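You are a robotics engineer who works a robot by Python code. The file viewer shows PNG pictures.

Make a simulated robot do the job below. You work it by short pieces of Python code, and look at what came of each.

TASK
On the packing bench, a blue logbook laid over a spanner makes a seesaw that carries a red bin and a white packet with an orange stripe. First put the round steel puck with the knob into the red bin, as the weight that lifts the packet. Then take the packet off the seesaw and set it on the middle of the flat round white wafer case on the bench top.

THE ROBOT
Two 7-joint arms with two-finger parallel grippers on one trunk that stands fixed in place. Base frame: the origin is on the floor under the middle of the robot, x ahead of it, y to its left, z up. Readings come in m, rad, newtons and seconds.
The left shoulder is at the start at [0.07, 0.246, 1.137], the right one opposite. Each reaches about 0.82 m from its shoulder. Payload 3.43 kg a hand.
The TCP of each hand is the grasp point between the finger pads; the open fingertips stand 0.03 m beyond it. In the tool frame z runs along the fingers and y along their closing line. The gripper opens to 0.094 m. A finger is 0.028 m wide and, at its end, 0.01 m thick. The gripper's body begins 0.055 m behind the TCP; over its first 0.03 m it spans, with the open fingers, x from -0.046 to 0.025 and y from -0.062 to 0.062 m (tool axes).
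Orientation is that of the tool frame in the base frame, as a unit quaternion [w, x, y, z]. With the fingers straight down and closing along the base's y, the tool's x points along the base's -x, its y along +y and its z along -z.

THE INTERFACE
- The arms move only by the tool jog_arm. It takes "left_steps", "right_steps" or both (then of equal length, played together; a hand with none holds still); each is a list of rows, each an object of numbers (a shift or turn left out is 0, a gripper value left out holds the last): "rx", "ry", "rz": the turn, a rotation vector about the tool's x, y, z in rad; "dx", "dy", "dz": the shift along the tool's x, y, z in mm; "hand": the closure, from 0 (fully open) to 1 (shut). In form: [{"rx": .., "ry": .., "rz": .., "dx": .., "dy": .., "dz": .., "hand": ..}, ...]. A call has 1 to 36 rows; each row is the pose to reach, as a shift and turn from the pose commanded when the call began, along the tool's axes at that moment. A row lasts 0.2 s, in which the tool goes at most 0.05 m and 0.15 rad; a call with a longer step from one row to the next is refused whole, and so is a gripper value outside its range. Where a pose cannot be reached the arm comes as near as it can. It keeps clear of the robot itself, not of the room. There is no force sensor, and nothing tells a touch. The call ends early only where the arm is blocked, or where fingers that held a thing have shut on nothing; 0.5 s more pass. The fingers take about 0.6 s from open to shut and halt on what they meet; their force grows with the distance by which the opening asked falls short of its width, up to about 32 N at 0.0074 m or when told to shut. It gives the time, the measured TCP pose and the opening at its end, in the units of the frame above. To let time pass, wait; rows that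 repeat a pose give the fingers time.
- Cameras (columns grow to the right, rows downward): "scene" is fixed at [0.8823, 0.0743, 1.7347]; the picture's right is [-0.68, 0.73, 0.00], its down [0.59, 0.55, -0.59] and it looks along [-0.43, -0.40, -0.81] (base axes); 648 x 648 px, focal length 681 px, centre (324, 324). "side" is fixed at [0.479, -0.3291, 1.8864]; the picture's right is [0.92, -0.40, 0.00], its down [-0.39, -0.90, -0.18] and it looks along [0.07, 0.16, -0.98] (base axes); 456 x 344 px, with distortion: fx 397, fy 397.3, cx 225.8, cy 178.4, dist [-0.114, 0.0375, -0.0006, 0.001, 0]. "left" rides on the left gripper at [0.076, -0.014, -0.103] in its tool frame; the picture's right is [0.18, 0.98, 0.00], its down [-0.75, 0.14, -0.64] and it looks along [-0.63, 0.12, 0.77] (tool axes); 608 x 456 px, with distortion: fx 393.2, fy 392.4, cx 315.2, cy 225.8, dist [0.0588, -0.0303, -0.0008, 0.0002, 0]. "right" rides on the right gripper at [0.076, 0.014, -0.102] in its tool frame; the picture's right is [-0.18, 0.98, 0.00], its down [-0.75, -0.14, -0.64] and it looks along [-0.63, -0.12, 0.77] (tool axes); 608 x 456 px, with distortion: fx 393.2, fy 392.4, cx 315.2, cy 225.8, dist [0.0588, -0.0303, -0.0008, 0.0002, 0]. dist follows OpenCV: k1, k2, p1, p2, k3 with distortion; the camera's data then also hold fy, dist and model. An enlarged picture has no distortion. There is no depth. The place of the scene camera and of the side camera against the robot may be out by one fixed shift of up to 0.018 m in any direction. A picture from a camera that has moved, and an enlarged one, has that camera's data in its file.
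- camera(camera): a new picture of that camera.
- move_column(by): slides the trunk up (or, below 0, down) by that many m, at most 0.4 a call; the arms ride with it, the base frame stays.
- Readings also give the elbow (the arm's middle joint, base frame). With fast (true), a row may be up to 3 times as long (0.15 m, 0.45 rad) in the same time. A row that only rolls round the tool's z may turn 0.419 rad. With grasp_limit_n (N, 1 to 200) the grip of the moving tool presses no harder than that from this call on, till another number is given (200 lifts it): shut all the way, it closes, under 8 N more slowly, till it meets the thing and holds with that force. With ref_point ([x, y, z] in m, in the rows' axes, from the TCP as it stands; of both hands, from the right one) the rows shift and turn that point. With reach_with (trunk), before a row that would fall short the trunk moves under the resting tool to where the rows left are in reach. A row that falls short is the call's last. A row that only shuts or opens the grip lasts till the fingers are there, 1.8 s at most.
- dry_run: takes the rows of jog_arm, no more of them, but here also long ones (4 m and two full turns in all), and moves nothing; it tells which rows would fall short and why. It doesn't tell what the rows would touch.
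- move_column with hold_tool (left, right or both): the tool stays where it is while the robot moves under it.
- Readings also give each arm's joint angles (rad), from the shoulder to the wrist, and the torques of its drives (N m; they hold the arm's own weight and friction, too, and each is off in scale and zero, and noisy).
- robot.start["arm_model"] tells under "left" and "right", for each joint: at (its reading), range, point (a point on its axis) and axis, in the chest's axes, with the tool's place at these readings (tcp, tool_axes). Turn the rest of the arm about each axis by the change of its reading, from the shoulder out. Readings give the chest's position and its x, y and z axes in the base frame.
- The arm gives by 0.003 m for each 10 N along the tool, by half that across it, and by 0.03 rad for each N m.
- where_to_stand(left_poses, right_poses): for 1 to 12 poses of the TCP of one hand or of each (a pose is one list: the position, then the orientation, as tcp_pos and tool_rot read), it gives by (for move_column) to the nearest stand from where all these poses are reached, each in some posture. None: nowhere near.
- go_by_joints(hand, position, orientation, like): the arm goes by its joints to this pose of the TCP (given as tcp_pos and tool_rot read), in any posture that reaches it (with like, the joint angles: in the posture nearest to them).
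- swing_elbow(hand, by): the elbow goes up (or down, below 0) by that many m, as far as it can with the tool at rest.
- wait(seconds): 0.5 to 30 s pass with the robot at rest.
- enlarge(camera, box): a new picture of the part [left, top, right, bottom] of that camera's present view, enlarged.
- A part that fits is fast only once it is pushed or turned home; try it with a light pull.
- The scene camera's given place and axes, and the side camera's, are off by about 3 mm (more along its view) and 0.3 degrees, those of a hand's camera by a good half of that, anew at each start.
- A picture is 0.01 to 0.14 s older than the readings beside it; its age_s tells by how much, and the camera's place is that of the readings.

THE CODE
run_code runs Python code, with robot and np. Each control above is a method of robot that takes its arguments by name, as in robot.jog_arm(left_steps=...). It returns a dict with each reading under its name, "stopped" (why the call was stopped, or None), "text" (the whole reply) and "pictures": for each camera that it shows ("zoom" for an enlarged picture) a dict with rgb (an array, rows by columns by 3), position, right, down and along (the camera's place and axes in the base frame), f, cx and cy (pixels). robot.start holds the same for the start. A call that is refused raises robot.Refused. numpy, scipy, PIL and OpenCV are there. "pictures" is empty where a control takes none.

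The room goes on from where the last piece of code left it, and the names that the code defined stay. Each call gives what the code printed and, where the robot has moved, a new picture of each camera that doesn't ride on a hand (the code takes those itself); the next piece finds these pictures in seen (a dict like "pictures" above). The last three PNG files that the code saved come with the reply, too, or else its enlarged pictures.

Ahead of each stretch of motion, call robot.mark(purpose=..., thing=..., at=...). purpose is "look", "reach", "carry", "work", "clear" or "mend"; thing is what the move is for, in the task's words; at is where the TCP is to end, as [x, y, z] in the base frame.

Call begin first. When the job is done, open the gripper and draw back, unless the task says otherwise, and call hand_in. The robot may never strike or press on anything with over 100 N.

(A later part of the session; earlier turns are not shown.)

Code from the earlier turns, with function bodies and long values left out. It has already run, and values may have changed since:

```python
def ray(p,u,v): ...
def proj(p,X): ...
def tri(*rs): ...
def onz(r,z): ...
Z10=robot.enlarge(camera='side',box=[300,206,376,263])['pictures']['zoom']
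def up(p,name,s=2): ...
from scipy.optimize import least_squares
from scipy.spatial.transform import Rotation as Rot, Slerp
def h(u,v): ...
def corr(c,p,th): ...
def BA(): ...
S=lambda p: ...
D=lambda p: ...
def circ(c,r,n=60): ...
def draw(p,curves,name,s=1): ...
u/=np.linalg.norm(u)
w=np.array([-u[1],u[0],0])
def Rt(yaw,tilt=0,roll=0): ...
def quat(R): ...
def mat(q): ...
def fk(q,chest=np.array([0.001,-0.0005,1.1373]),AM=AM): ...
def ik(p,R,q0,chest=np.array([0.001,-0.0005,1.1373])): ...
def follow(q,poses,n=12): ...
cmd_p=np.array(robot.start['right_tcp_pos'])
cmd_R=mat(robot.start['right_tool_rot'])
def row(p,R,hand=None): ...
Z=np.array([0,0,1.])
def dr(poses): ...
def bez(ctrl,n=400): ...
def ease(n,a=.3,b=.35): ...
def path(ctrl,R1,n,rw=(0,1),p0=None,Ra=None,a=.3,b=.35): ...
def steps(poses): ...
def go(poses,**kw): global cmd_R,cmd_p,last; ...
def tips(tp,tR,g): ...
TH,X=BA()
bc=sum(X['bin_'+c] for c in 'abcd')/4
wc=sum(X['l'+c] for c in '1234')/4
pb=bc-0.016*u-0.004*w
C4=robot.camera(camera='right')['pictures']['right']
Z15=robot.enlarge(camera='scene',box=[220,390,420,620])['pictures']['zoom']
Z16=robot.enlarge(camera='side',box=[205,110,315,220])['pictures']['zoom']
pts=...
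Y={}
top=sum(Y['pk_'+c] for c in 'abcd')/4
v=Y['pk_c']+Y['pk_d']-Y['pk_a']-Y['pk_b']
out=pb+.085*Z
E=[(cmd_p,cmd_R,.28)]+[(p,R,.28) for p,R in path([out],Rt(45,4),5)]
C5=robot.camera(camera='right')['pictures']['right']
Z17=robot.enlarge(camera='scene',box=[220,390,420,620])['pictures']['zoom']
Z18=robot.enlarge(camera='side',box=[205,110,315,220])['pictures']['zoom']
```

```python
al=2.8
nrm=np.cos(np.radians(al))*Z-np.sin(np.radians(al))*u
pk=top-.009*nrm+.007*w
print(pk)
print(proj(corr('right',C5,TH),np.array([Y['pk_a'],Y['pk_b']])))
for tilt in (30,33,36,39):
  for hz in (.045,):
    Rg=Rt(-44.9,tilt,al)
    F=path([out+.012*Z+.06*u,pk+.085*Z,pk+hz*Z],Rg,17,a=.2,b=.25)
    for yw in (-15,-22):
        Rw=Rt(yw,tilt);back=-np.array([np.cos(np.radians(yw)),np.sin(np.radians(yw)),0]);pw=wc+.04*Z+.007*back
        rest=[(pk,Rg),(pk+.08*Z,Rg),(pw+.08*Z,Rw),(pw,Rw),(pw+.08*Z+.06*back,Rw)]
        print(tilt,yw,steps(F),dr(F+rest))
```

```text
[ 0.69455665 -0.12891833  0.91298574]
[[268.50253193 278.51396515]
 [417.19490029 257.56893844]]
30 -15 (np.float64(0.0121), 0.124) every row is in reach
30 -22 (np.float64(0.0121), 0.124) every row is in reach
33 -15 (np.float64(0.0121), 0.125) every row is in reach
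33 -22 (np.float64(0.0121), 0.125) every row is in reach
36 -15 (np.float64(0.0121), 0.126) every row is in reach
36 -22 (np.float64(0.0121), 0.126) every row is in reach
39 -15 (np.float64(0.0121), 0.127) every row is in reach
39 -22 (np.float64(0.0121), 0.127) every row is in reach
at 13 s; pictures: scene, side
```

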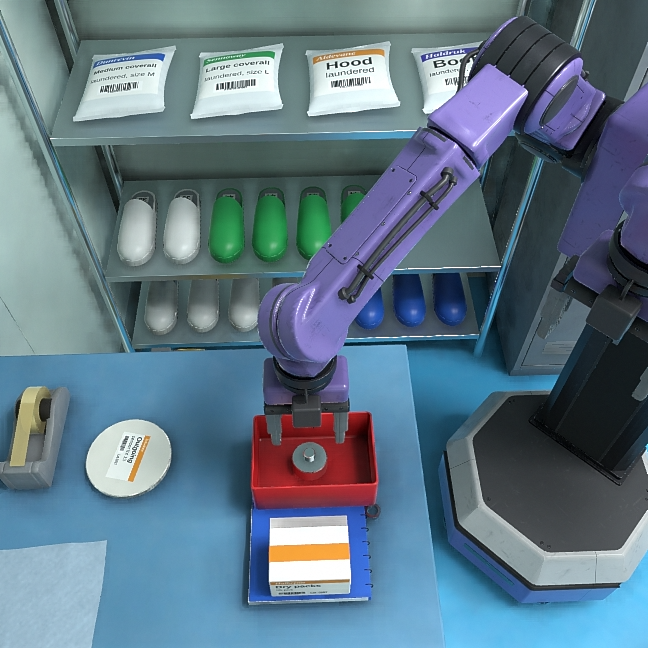

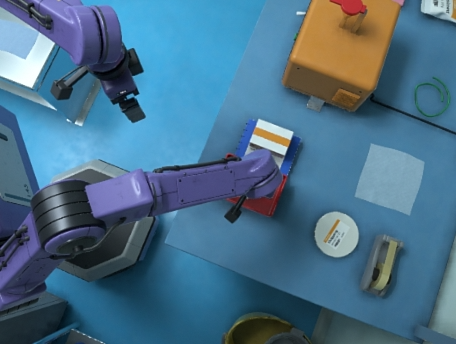

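```python
tilt=35;Rg=Rt(-44.9,tilt,al)
F=path([out+.012*Z+.06*u,pk+.09*Z,pk+.05*nrm],Rg,16,a=.2,b=.25)
print(steps(F))
for p,R in F:
    t=np.vstack(tips(p,R,.047));print(((p-bc)@u).round(3),t[:,2].min().round(3))
for dy in (0,-15,-30,-50):
    n=len(F)
    print(dy,robot.dry_run(right_steps=[row(*a) for a in F],left_steps=[{'dy':dy*min(1,(i+1)/3)} for i in range(n)])['text'])
```

```text
(np.float64(0.0126), 0.133)
-0.014 0.952
-0.008 0.952
0.002 0.953
0.014 0.953
0.026 0.954
0.039 0.954
0.052 0.955
0.064 0.955
0.077 0.955
0.089 0.955
0.102 0.953
0.113 0.95
0.121 0.943
0.124 0.935
0.124 0.929
0.124 0.928
0 every row is in reach
-15 every row is in reach
-30 every row is in reach
-50 every row is in reach
at 13 s; pictures: scene, side
```

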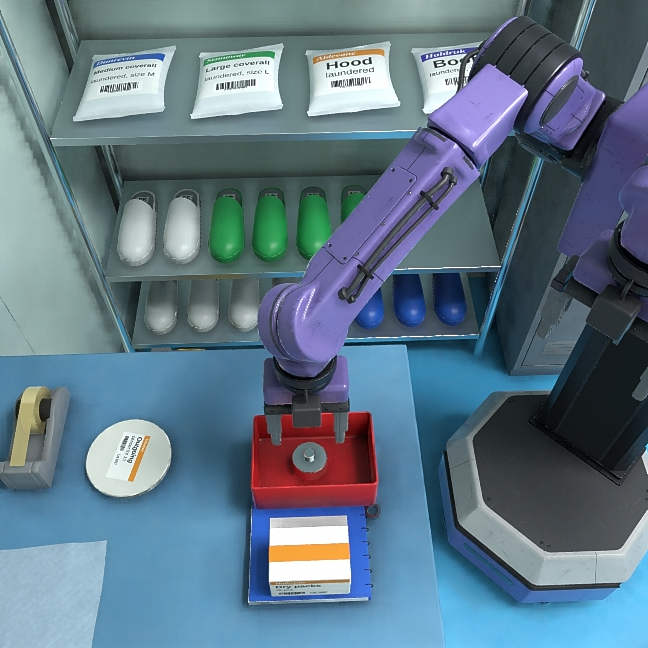

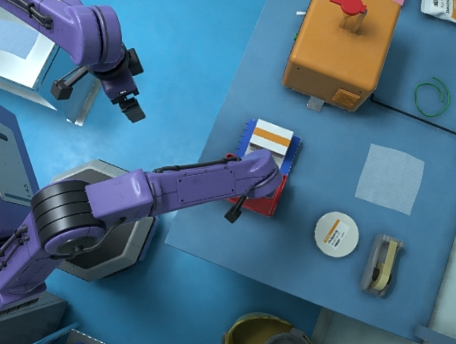

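```python
robot.mark(purpose='reach',thing='white packet with the orange stripe',at=pk.tolist())
F=path([out+.012*Z+.06*u,pk+.09*Z,pk+.055*nrm],Rg,16,a=.2,b=.25)
go([(p,R,.28*max(0,1-(i+1)/6)) for i,(p,R) in enumerate(F)])
C6=robot.camera(camera='right')['pictures']['right']
rect=np.array([Y['pk_'+c] for c in 'abcda'])
draw(corr('right',C6,TH),[rect],'a.png',2)
Z19=robot.enlarge(camera='scene',box=[220,390,420,620])['pictures']['zoom'];up(Z19,'b.png',1)
```

```text
time: 18.3
left_tcp_pos: [0.4241, -0.0032, 1.2023]
left_tool_rot: [0.0, -0.001, 1.0, 0.001]
left_finger_gap: 0.0939
left_joint angles: [2.621, 0.169, 1.044, 1.48, 0.056, -1.847, 1.573]
left_joint torques: [14.4, 3.63, 5.45, -5.58, -0.07, -0.06, -0.11]
left_elbow: [0.2267, 0.271, 1.3808]
right_tcp_pos: [0.6919, -0.1307, 0.9684]
right_tool_rot: [0.286, 0.372, 0.878, -0.092]
right_finger_gap: 0.0937
right_joint angles: [2.094, -0.154, 0.386, 1.045, -0.702, -1.119, 1.96]
right_joint torques: [19.98, 1.18, 2.04, -7.06, -0.3, -0.28, 0.28]
right_elbow: [0.3308, -0.192, 1.2575]
right joints allow a turn about the tool's z of: [1.222, -5.061]
trunk travel left (down, up): [-0.717, 0.123]
chest position: [0.0003, -0.001, 1.1386]
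chest axes: [[1.0, 0.0, -0.0002], [0.0, 1.0, 0.0], [0.0002, 0.0, 1.0]]
err [-0.0008  0.0001  0.0005] [ 0.0033 -0.0001 -0.0016]
at 18 s; pictures: scene, side, a.png, b.png
```

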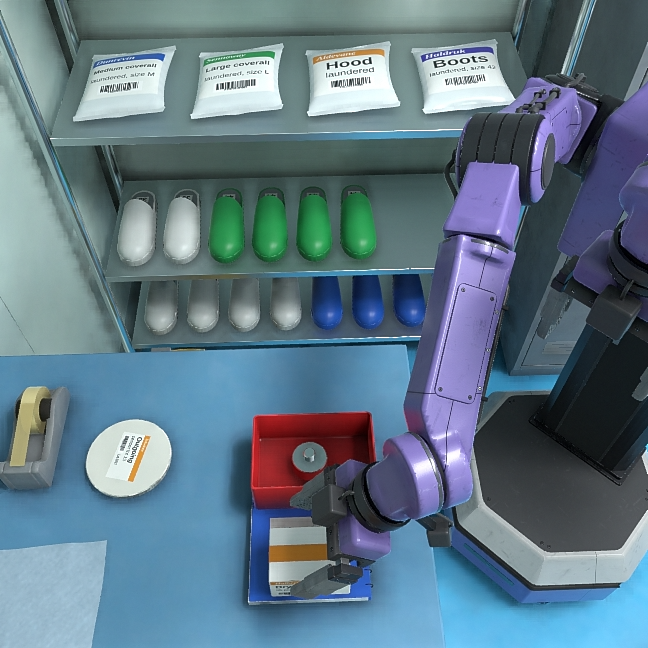

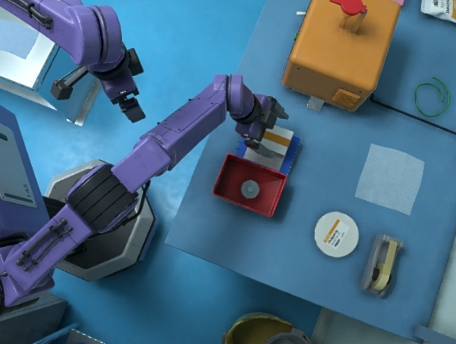

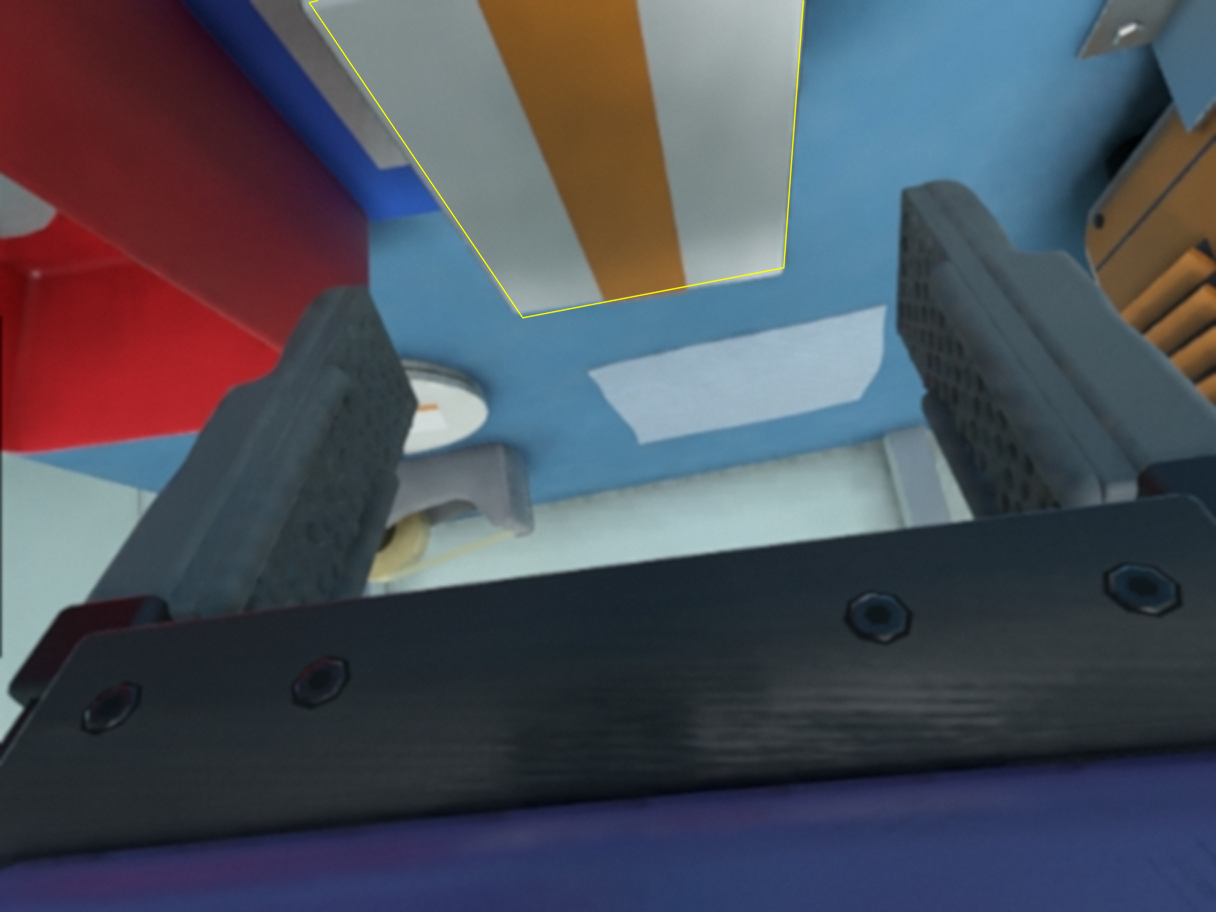

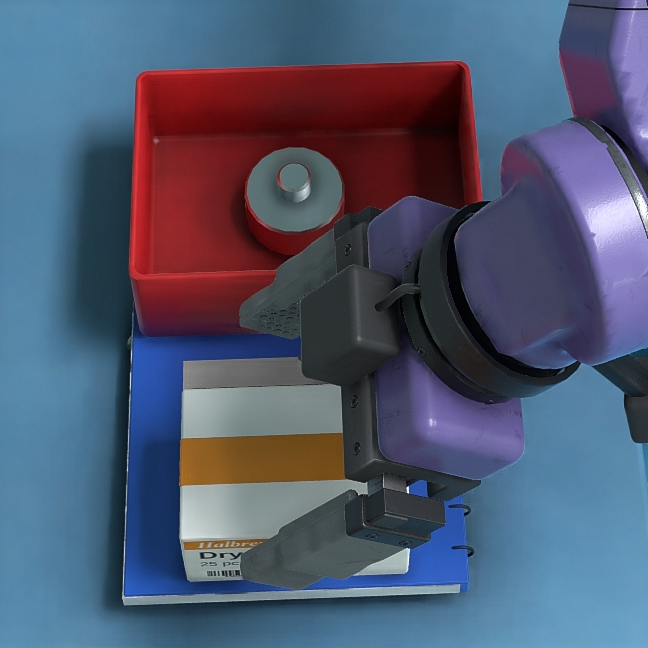

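```python
G=[(p,R,.09) for p,R in path([pk],Rg,5,b=.55)]+[(pk,Rg,1.0)]
print(steps(G),dr(G))
go(G,grasp_limit_n=16)
C7=robot.camera(camera='right')['pictures']['right']
draw(corr('right',C7,TH),[rect],'a.png',2)
Z20=robot.enlarge(camera='scene',box=[220,390,420,620])['pictures']['zoom'];up(Z20,'b.png',1)
```

```text
(np.float64(0.0176), 0.0) every row is in reach
time: 20.7
left_tcp_pos: [0.4247, -0.0016, 1.2029]
left_tool_rot: [0.0, -0.001, 1.0, 0.001]
left_finger_gap: 0.0939
left_joint angles: [2.623, 0.169, 1.045, 1.478, 0.059, -1.85, 1.574]
left_joint torques: [14.8, 2.73, 5.49, -5.9, 0.01, -0.13, -0.08]
left_elbow: [0.2267, 0.2677, 1.3821]
right_tcp_pos: [0.6956, -0.1286, 0.9135]
right_tool_rot: [0.288, 0.371, 0.878, -0.092]
right_finger_gap: 0.0695
right_joint angles: [1.97, -0.182, 0.353, 0.986, -0.761, -1.056, 1.995]
right_joint torques: [19.32, 1.57, 2.2, -7.27, -0.42, -0.33, 0.29]
right_elbow: [0.341, -0.1833, 1.2197]
right joints allow a turn about the tool's z of: [1.222, -5.061]
trunk travel left (down, up): [-0.717, 0.123]
chest position: [-0.0006, 0.0009, 1.1371]
chest axes: [[1.0, 0.0, 0.0], [0.0, 1.0, 0.0], [0.0, 0.0, 1.0]]
err [0.001  0.0003 0.0005] [ 0.0013 -0.0034  0.0005]
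at 21 s; pictures: scene, side, a.png, b.png
```

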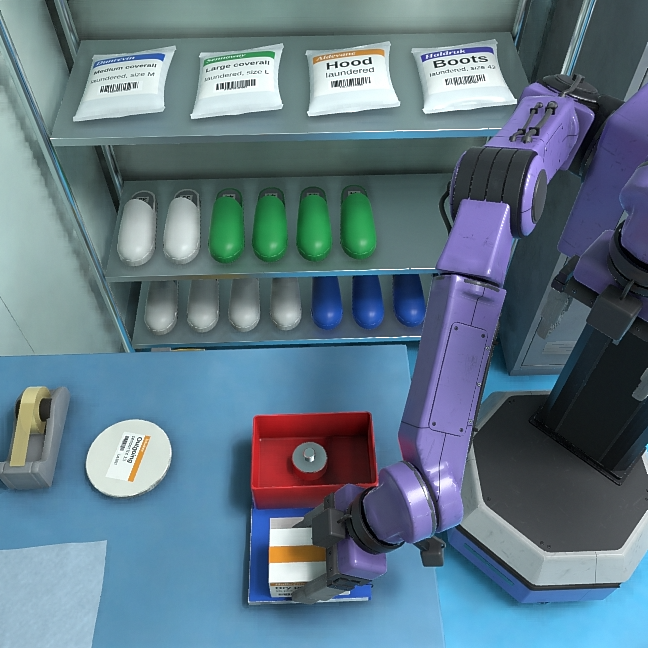

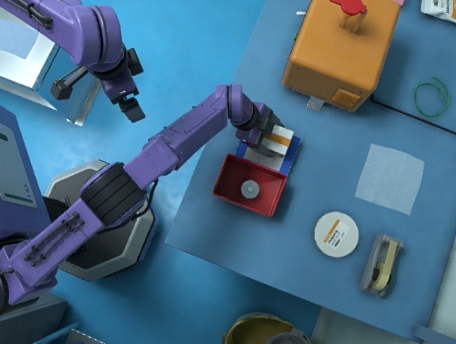

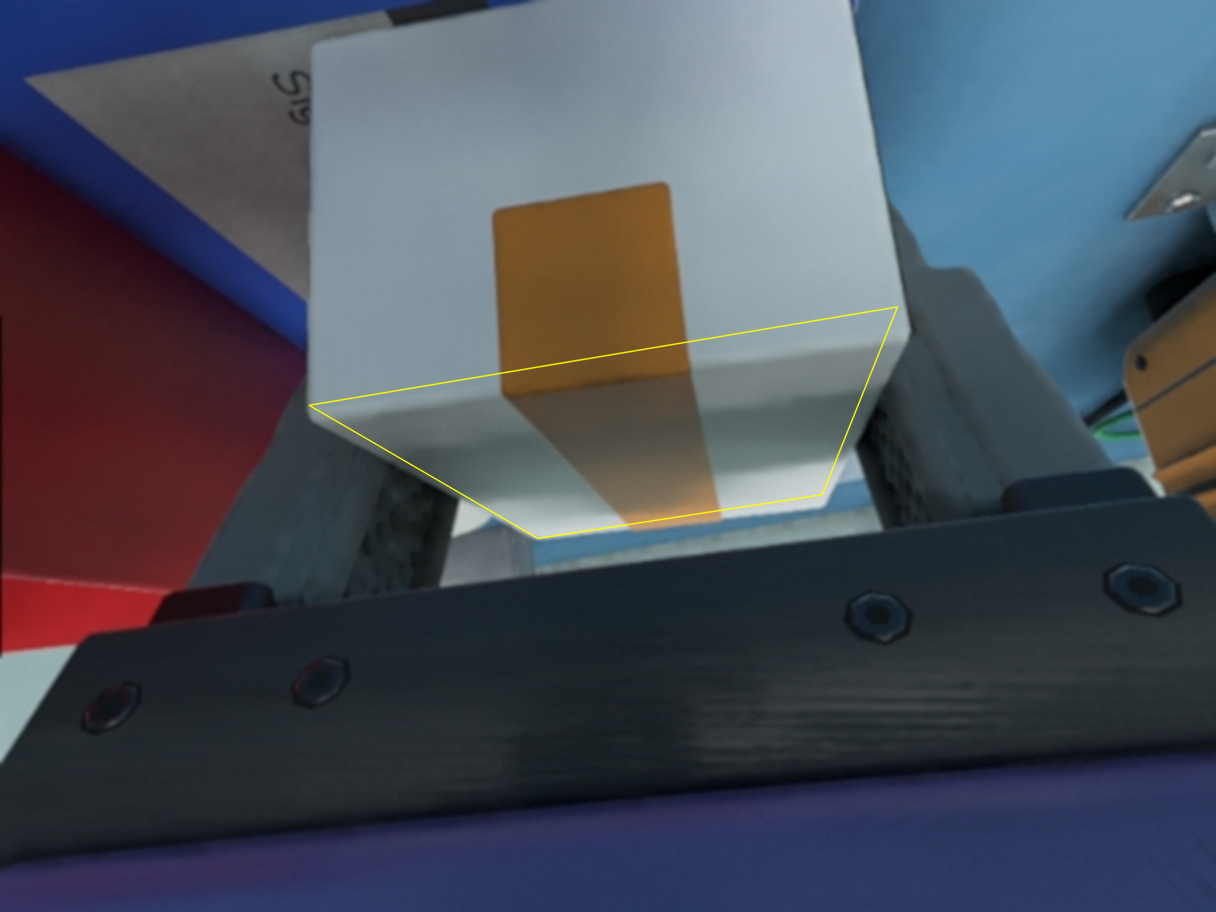

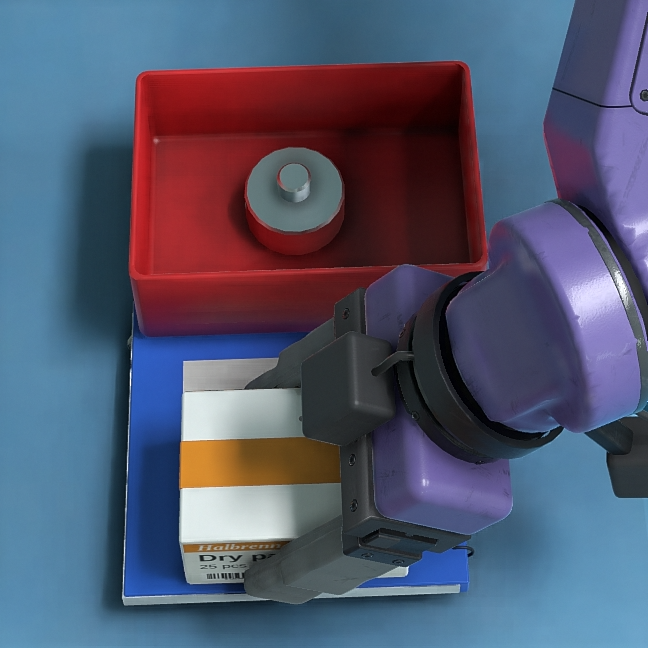

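```python
r=robot.camera(camera='right');print(r['text'],[a for a in r])
C8=r['pictures']['right'];draw(corr('right',C8,TH),[rect],'a.png',2)
Z21=robot.enlarge(camera='side',box=[235,110,305,170])['pictures']['zoom'];up(Z21,'b.png',2)
```

```text
taken ['stopped', 'text', 'taken', 'pictures']
at 21 s; pictures: a.png, b.png
```

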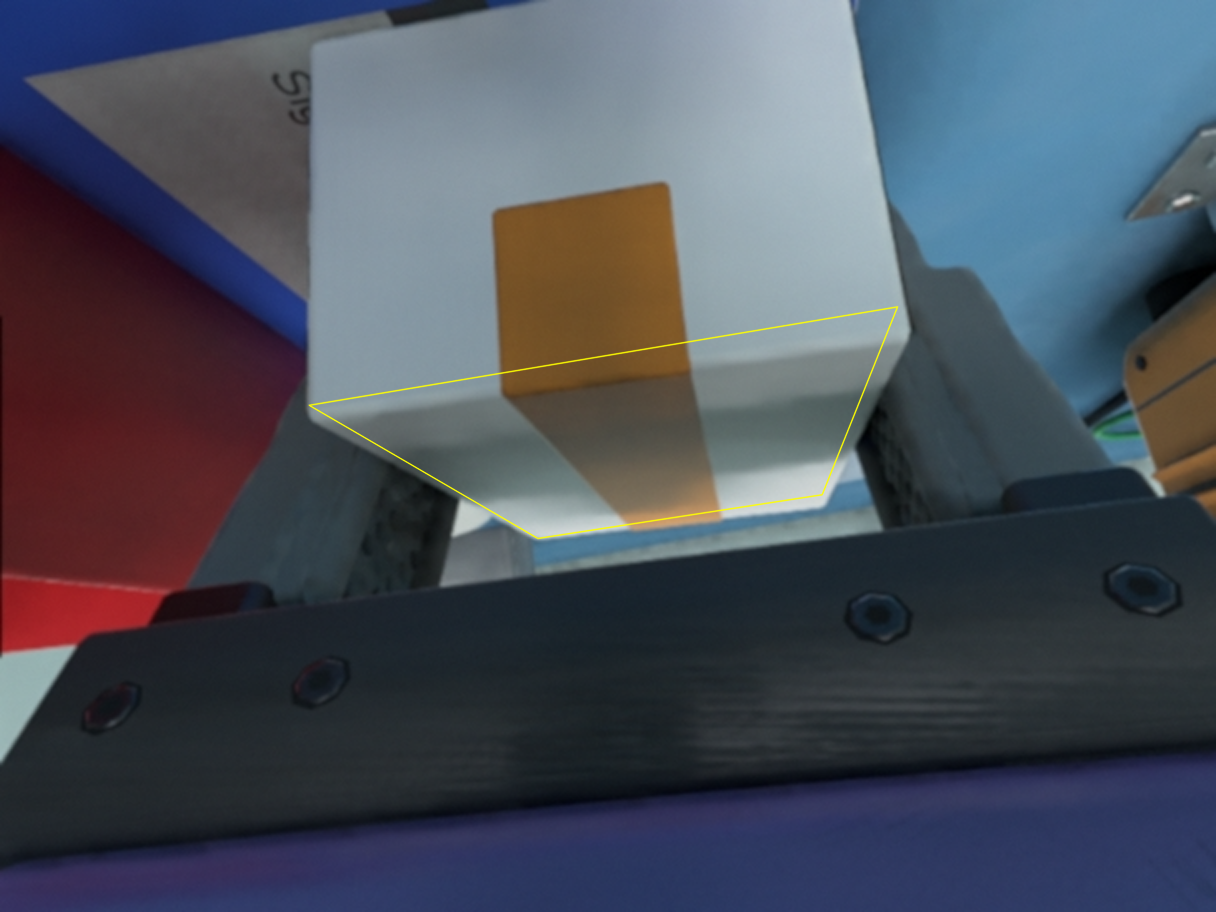

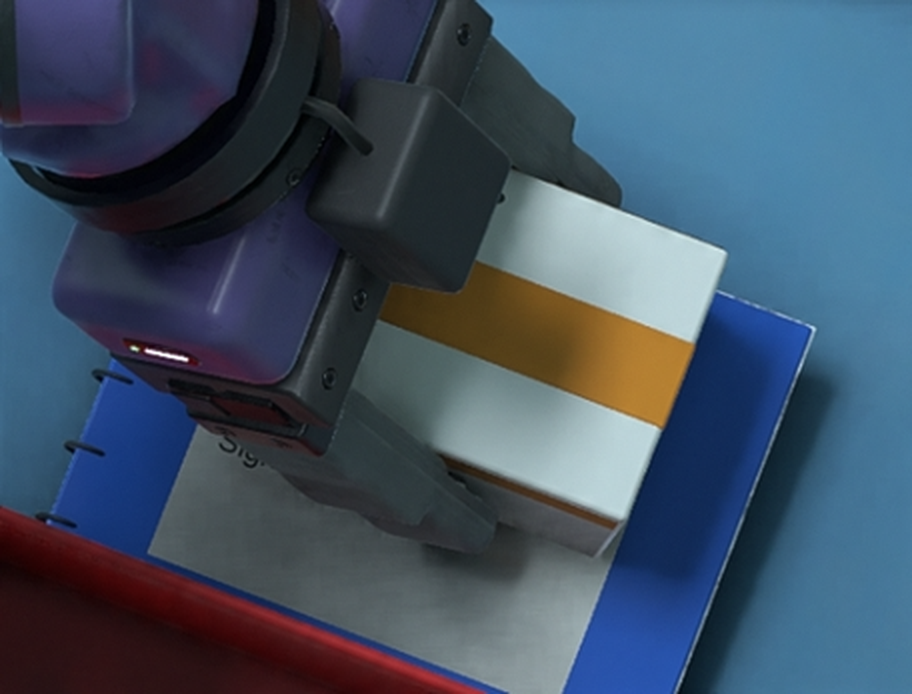

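```python
tp=np.array(last['right_tcp_pos']);tR=mat(last['right_tool_rot'])
L,W,H=.0958,.066,.0495
# packet frame: x = -w (away from the hand), y = u, z up; origin at bottom centre
mp=np.array([[-L/2,-W/2,H],[-L/2,W/2,H],[-L/2,-W/2,0],[L/2,-W/2,H],[L/2,W/2,H]])
uvp=np.array([h(307,419),h(911,336),h(312,43),h(537,541),h(826,508)])
Rp0=Rot.from_euler('z',-44.9,degrees=True).as_matrix()@Rot.from_euler('x',al,degrees=True).as_matrix()
def f(x):
    R=Rp0@Rot.from_rotvec(x[3:]).as_matrix();P=x[:3]+mp@R.T
    far=x[:3]+np.array([[L/2,-W/2,H],[L/2,W/2,H],[L/2,-W/2,0],[L/2,W/2,0]])@R.T
    return np.r_[(proj(corr('right',C8,TH),P)-uvp).ravel(),(proj(D(Z21),far[:3])-[h(620,522),h(727,252),h(598,557)]).ravel()*.5,(proj(S(Z20),far[[0,1,3]])-[(182,392),(179,544),(186,584)]).ravel()*.5]
s=least_squares(f,np.r_[top-H*nrm,0,0,0],x_scale=.01);print(s.x[:3],np.degrees(s.x[3:]),s.fun.round(1))
Rp=Rp0@Rot.from_rotvec(s.x[3:]).as_matrix()
off=tR.T@(s.x[:3]-tp);Rrel=tR.T@Rp
yw=-13
Rw=Rot.from_euler('z',yw,degrees=True).as_matrix()@Rrel.T
pw=wc-Rw@off;print(pw,wc,off)
K=path([pk+.10*Z,pk+.125*Z+[.01,-.03,0],pw+.135*Z+[-.01,.08,0],pw+.11*Z,pw+.025*Z],Rw,18,rw=(.12,.8))
for p,R in K:
    c=p+R@off;print(((c-bc)@u).round(3),((c-bc)@w).round(3),c[2].round(3),'cam',((p+R@[.076,.014,-.102]-bc)@np.c_[u,w,Z]).round(3))
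print(steps(K),dr(K+[(pw,Rw)]))
```

```text
[ 0.70229581 -0.13176528  0.87449175] [1.44771975 0.00745424 0.04094945] [-1.6 -0.9  1.9  0.2 -0.8  0.7 -0.5 -1.4  2.1 -0.6  2.2  0.8  1.6 -0.5
  1.1  1.  -0.9 -2.1 -0.5 -1.4 -0.3 -0.4]
[ 0.75354245 -0.4251053   0.8992009 ] [ 0.76025206 -0.42708211  0.86011676] [0.01675581 0.00044283 0.03599366]
0.129 -0.008 0.877 cam [0.139 0.119 0.027]
0.129 -0.009 0.887 cam [0.139 0.119 0.037]
0.128 -0.01 0.903 cam [0.138 0.118 0.053]
0.126 -0.014 0.924 cam [0.135 0.114 0.074]
0.119 -0.027 0.949 cam [0.121 0.102 0.098]
0.104 -0.05 0.968 cam [0.099 0.078 0.117]
0.086 -0.078 0.977 cam [0.073 0.05  0.126]
0.068 -0.106 0.981 cam [0.047 0.021 0.13 ]
0.049 -0.134 0.982 cam [ 0.02  -0.009  0.13 ]
0.03 -0.163 0.978 cam [-0.007 -0.039  0.127]
0.011 -0.19 0.972 cam [-0.033 -0.069  0.12 ]
-0.007 -0.216 0.96 cam [-0.059 -0.098  0.109]
-0.022 -0.237 0.945 cam [-0.076 -0.12   0.094]
-0.031 -0.25 0.927 cam [-0.086 -0.134  0.075]
-0.036 -0.256 0.909 cam [-0.091 -0.14   0.058]
-0.037 -0.258 0.896 cam [-0.092 -0.142  0.045]
-0.038 -0.259 0.888 cam [-0.092 -0.142  0.037]
-0.038 -0.259 0.885 cam [-0.092 -0.142  0.034]
(np.float64(0.0343), 0.068) every row is in reach
at 21 s; pictures: scene, side
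```

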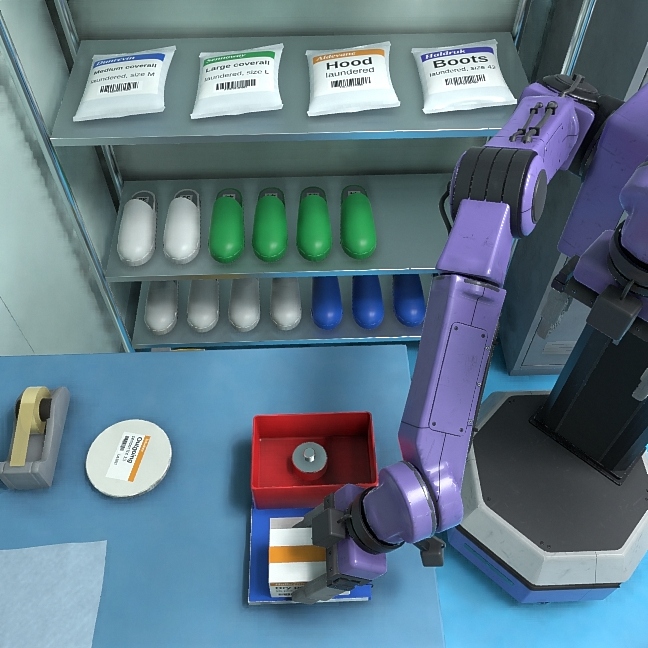

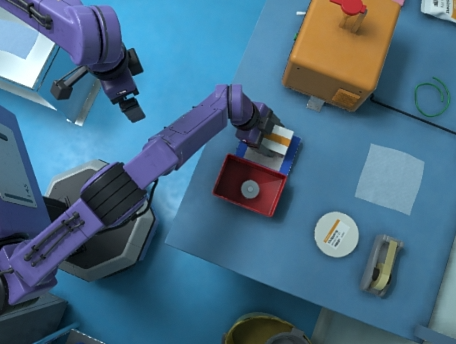

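```python
robot.mark(purpose='carry',thing='white packet, onto the middle of the wafer case',at=pw.tolist())
go(K)
C9=robot.camera(camera='right')['pictures']['right']
draw(corr('right',C9,TH),[circ(wc,.0575)],'a.png',2)
Z22=robot.enlarge(camera='scene',box=[50,370,200,520])['pictures']['zoom'];up(Z22,'b.png',1)
Z23=robot.enlarge(camera='side',box=[296,200,384,266])['pictures']['zoom'];up(Z23,'c.png',2)
```

```text
time: 24.6
left_tcp_pos: [0.4251, -0.002, 1.2028]
left_tool_rot: [0.0, -0.001, 1.0, 0.001]
left_finger_gap: 0.0939
left_joint angles: [2.623, 0.169, 1.045, 1.478, 0.059, -1.85, 1.574]
left_joint torques: [14.38, 2.87, 5.5, -5.69, -0.05, -0.06, -0.1]
left_elbow: [0.2267, 0.2677, 1.3821]
right_tcp_pos: [0.7545, -0.4254, 0.9238]
right_tool_rot: [0.298, 0.107, 0.947, -0.045]
right_finger_gap: 0.0692
right_joint angles: [1.824, 0.517, 0.606, 0.778, -0.838, -0.728, 0.569]
right_joint torques: [20.84, -2.84, 4.96, -6.5, -0.1, 0.51, 0.22]
right_elbow: [0.3284, -0.3761, 1.1782]
right joints allow a turn about the tool's z of: [2.967, -3.665]
trunk travel left (down, up): [-0.717, 0.123]
chest position: [-0.0002, 0.0006, 1.1371]
chest axes: [[1.0, 0.0, -0.0004], [0.0, 1.0, 0.0003], [0.0004, -0.0003, 1.0]]
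err [ 0.001  -0.0003 -0.0004] [ 0.0005  0.0001 -0.0048]
at 25 s; pictures: scene, side, a.png, b.png, c.png
```

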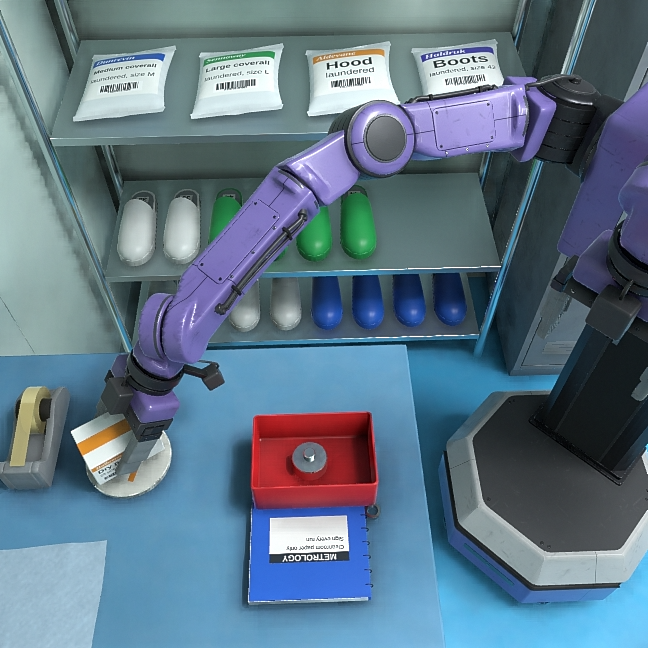

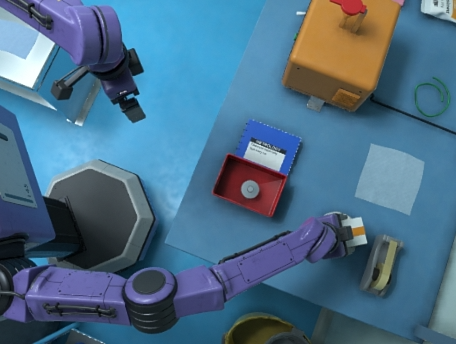

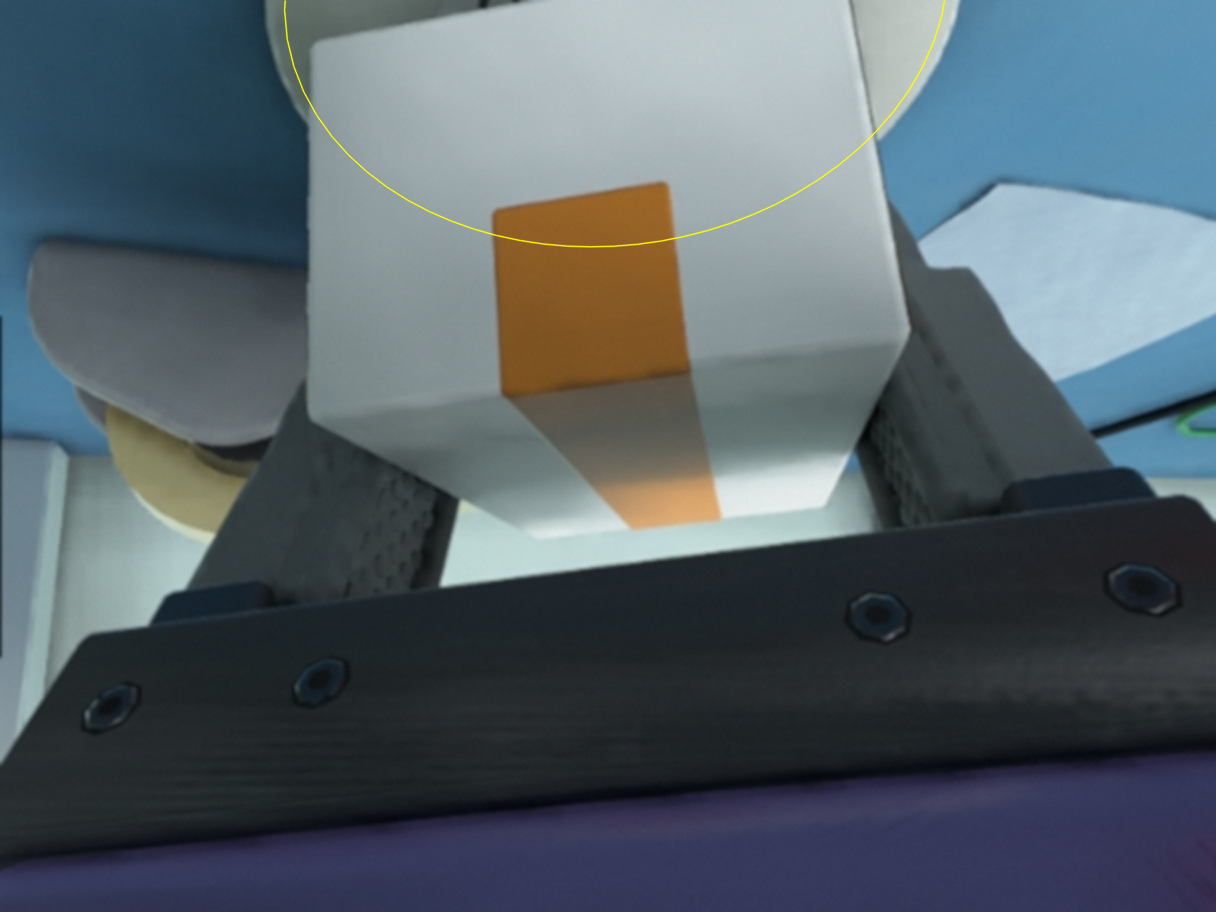

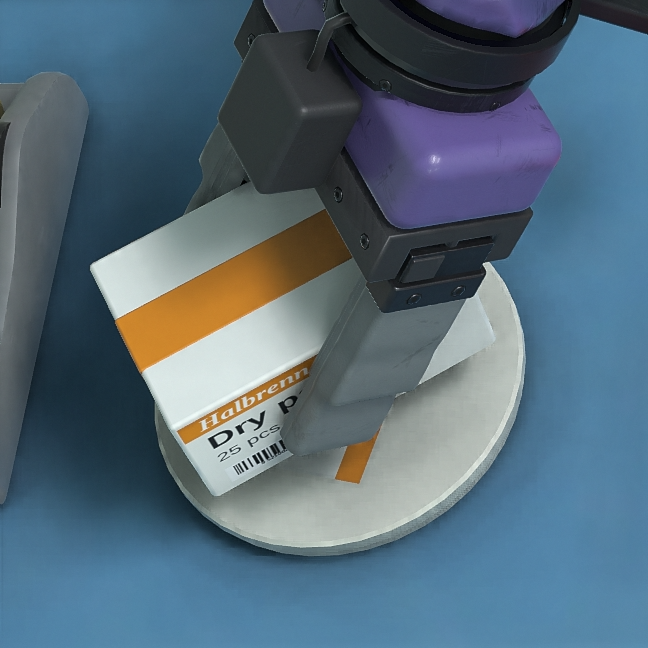

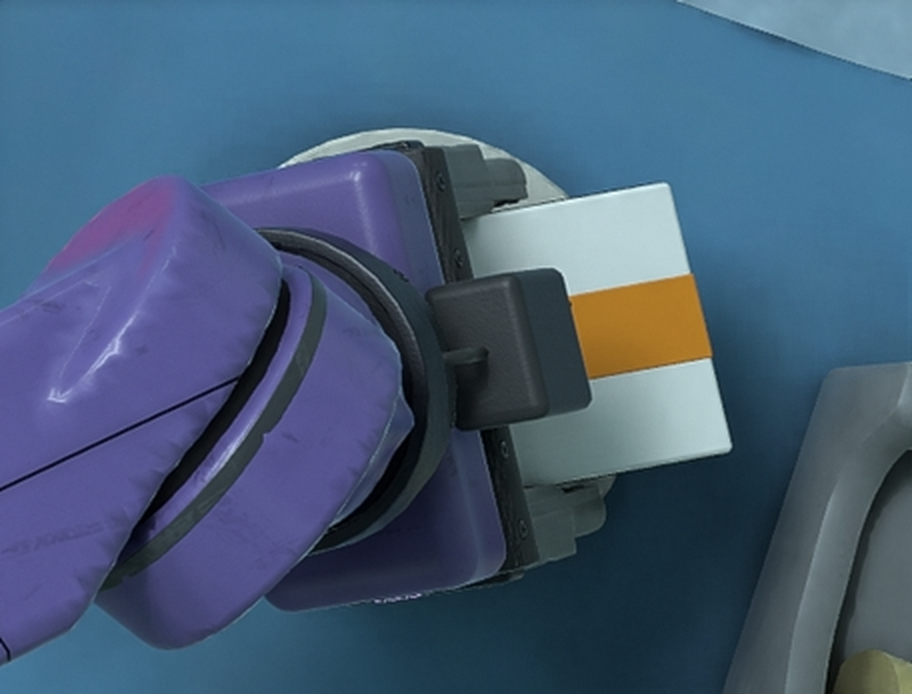

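```python
tp=np.array(last['right_tcp_pos']);tR=mat(last['right_tool_rot'])
c0=tp+tR@off;Rp1=tR@Rrel
def f(x):
    R=Rp1@Rot.from_rotvec(x[3:]).as_matrix()
    P=x[:3]+np.array([[L/2,-W/2,H],[L/2,W/2,H],[L/2,W/2,0],[-L/2,W/2,0]])@R.T
    return np.r_[(proj(S(Z22),P)-[(89,266),(172,429),(215,497),(496,341)]).ravel(),(proj(D(Z23),P[:2])-[h(733,452),h(669,182)]).ravel()*2,x[3:]/.02]
s=least_squares(f,np.r_[c0,0,0,0],x_scale=.01);print(c0,s.x[:3],s.x[:3]-wc,np.degrees(s.x[3:]),s.fun.round(1))
for z in (.858,.860,.862,.864):
    print(z,[np.linalg.norm((onz(ray(corr('right',C9,TH),*h(*uv)),z)-wc)[:2]).round(4) for uv in [(265,10),(280,75),(305,120),(957,10),(930,75),(882,138)]])
print([np.linalg.norm((onz(ray(D(Z10),*h(*uv)),.859)-wc)[:2]).round(4) for uv in [(420,76),(698,350),(440,606),(172,330),(600,140)]])
```

```text
[ 0.76119549 -0.42738814  0.88471401] [ 0.76142512 -0.42928413  0.88239022] [ 0.00117306 -0.00220202  0.02227345] [ 0.28581059 -0.51476429  0.27989544] [-2.1 -2.8 -0.6  1.   0.   2.5  2.5 -0.1  0.8  1.1 -1.4 -0.4  0.2 -0.4
  0.2]
0.858 [np.float64(0.0605), np.float64(0.061), np.float64(0.0614), np.float64(0.0609), np.float64(0.0616), np.float64(0.0627)]
0.86 [np.float64(0.0603), np.float64(0.0603), np.float64(0.0602), np.float64(0.06), np.float64(0.0601), np.float64(0.0605)]
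0.862 [np.float64(0.0602), np.float64(0.0597), np.float64(0.0591), np.float64(0.0593), np.float64(0.0587), np.float64(0.0584)]
0.864 [np.float64(0.0602), np.float64(0.0591), np.float64(0.0581), np.float64(0.0587), np.float64(0.0575), np.float64(0.0564)]
[np.float64(0.0593), np.float64(0.0589), np.float64(0.058), np.float64(0.0585), np.float64(0.0599)]
at 25 s; pictures: none, as the robot has not moved
```

```python
pw2=pw+[-.001,.001,.0007]
t0=np.array(last['right_joint torques'])
go(path([pw2],Rw,5,a=.25,b=.6))
print(np.array(last['right_joint torques'])-t0)
C10=robot.camera(camera='right')['pictures']['right'];up(C10,'a.png',2)
Z24=robot.enlarge(camera='scene',box=[50,370,200,520])['pictures']['zoom'];up(Z24,'b.png',1)
back=-np.array([np.cos(np.radians(yw)),np.sin(np.radians(yw)),0])
end=pw2+.15*Z+.11*back
M=path([pw2+.06*Z+.025*back,end],Rw,8);print(steps(M),dr(M))
```

```text
time: 25.9
left_tcp_pos: [0.4249, -0.0019, 1.2029]
left_tool_rot: [0.0, -0.001, 1.0, 0.001]
left_finger_gap: 0.0939
left_joint angles: [2.623, 0.169, 1.045, 1.478, 0.059, -1.85, 1.574]
left_joint torques: [14.32, 3.4, 5.39, -5.57, -0.1, 0.0, -0.1]
left_elbow: [0.2267, 0.2677, 1.3821]
right_tcp_pos: [0.753, -0.4249, 0.9023]
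right_tool_rot: [0.299, 0.107, 0.947, -0.044]
right_finger_gap: 0.0692
right_joint angles: [1.777, 0.504, 0.6, 0.757, -0.836, -0.684, 0.557]
right_joint torques: [19.48, -2.34, 4.53, -5.56, 0.08, 0.22, 0.23]
right_elbow: [0.3307, -0.3743, 1.1658]
right joints allow a turn about the tool's z of: [2.967, -3.665]
trunk travel left (down, up): [-0.717, 0.123]
chest position: [-0.0004, 0.0007, 1.1372]
chest axes: [[1.0, 0.0, -0.0001], [0.0, 1.0, 0.0001], [0.0001, -0.0001, 1.0]]
err [ 0.0005 -0.0008  0.0024] [ 0.0022 -0.002  -0.0041]
[-1.36  0.5  -0.43  0.94  0.18 -0.29  0.01]
(np.float64(0.0346), 0.0) every row is in reach
at 26 s; pictures: scene, side, a.png, b.png
```

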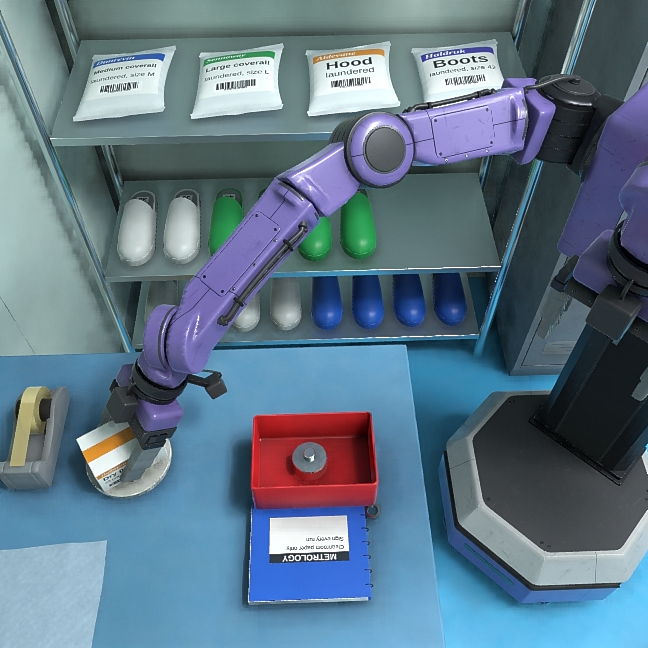

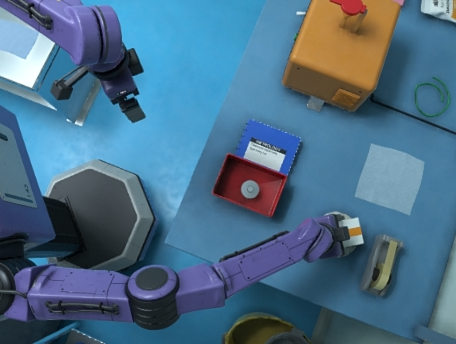

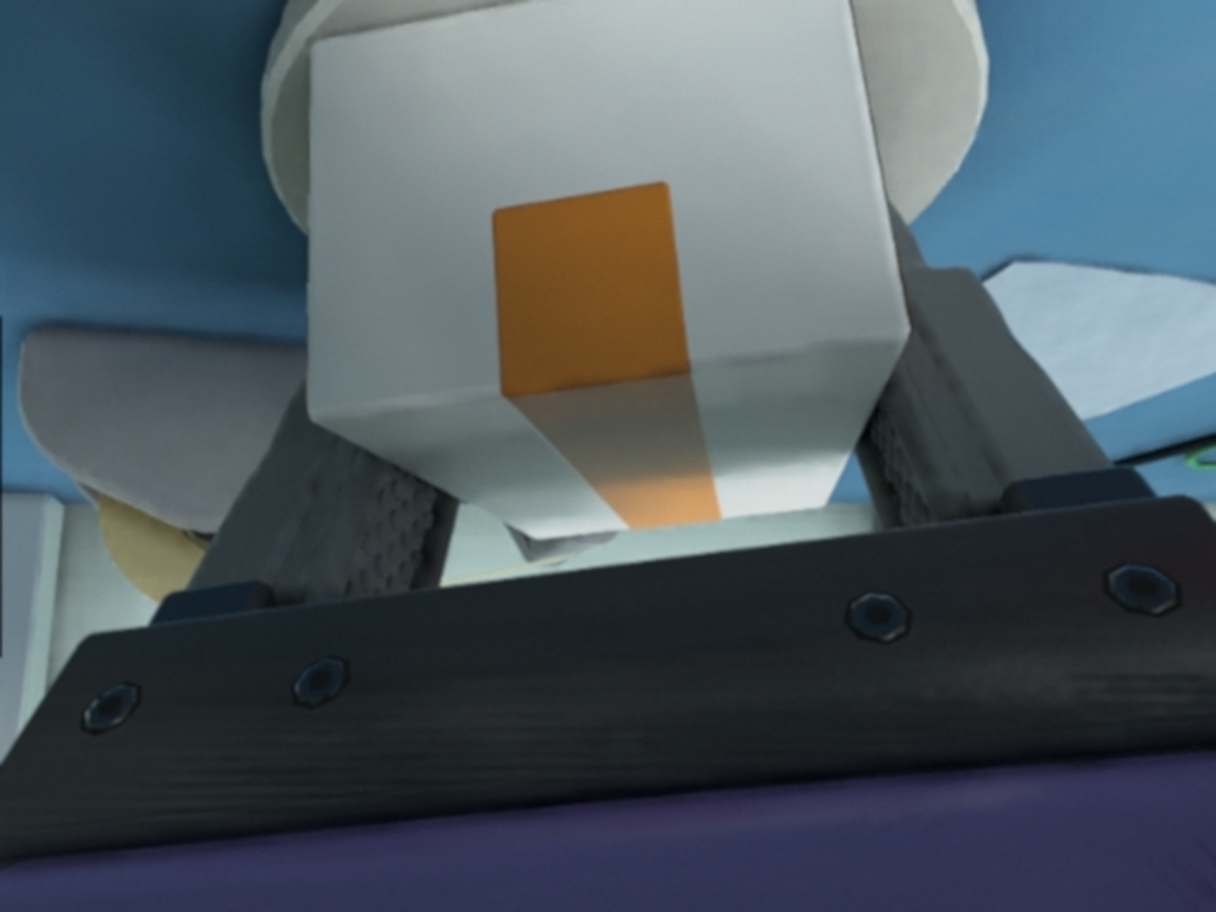

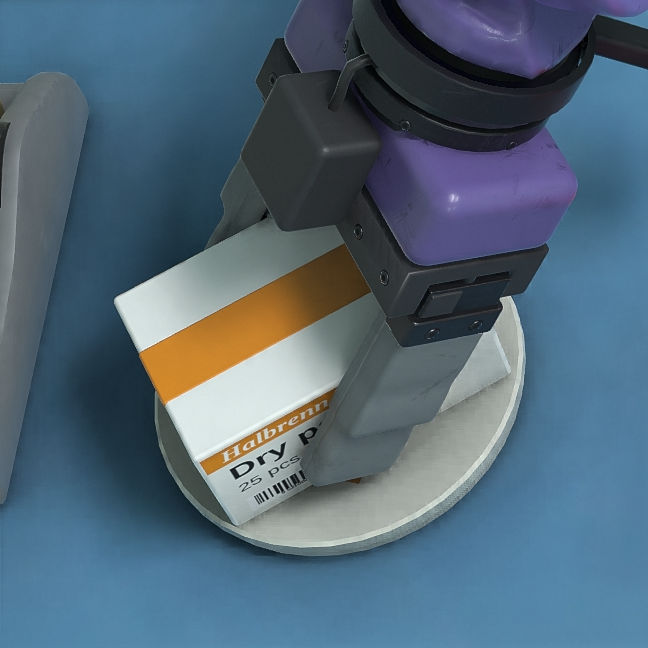

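```python
robot.mark(purpose='clear',thing='white packet on the wafer case',at=end.tolist())
go([(cmd_p,cmd_R,0.0)]+[(p,R,0.0) for p,R in M])
Z25=robot.enlarge(camera='scene',box=[50,370,200,520])['pictures']['zoom'];up(Z25,'a.png',1)
Z26=robot.enlarge(camera='side',box=[296,200,384,266])['pictures']['zoom'];up(Z26,'b.png',2)
Z27=robot.enlarge(camera='scene',box=[220,390,420,620])['pictures']['zoom'];up(Z27,'c.png',1)
```

```text
time: 28.4
left_tcp_pos: [0.4247, -0.0019, 1.2029]
left_tool_rot: [0.0, -0.001, 1.0, 0.001]
left_finger_gap: 0.0939
left_joint angles: [2.621, 0.169, 1.044, 1.48, 0.058, -1.848, 1.574]
left_joint torques: [14.8, 3.57, 5.47, -5.49, -0.08, 0.0, -0.1]
left_elbow: [0.2262, 0.2738, 1.3833]
right_tcp_pos: [0.6442, -0.4014, 1.0507]
right_tool_rot: [0.3, 0.108, 0.947, -0.045]
right_finger_gap: 0.0938
right_joint angles: [2.524, 0.716, 0.332, 1.541, -1.068, -0.819, 0.951]
right_joint torques: [15.94, -6.79, 7.05, -5.31, -0.09, 0.13, 0.25]
right_elbow: [0.22, -0.4279, 1.3051]
right joints allow a turn about the tool's z of: [3.491, -4.014]
trunk travel left (down, up): [-0.717, 0.123]
chest position: [-0.0004, -0.0007, 1.1376]
chest axes: [[1.0, 0.0, 0.0], [0.0, 1.0, 0.0001], [0.0, -0.0001, 1.0]]
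err [-0.0012 -0.002   0.0008] [ 0.0007 -0.0038 -0.0065]
at 28 s; pictures: scene, side, a.png, b.png, c.png
```

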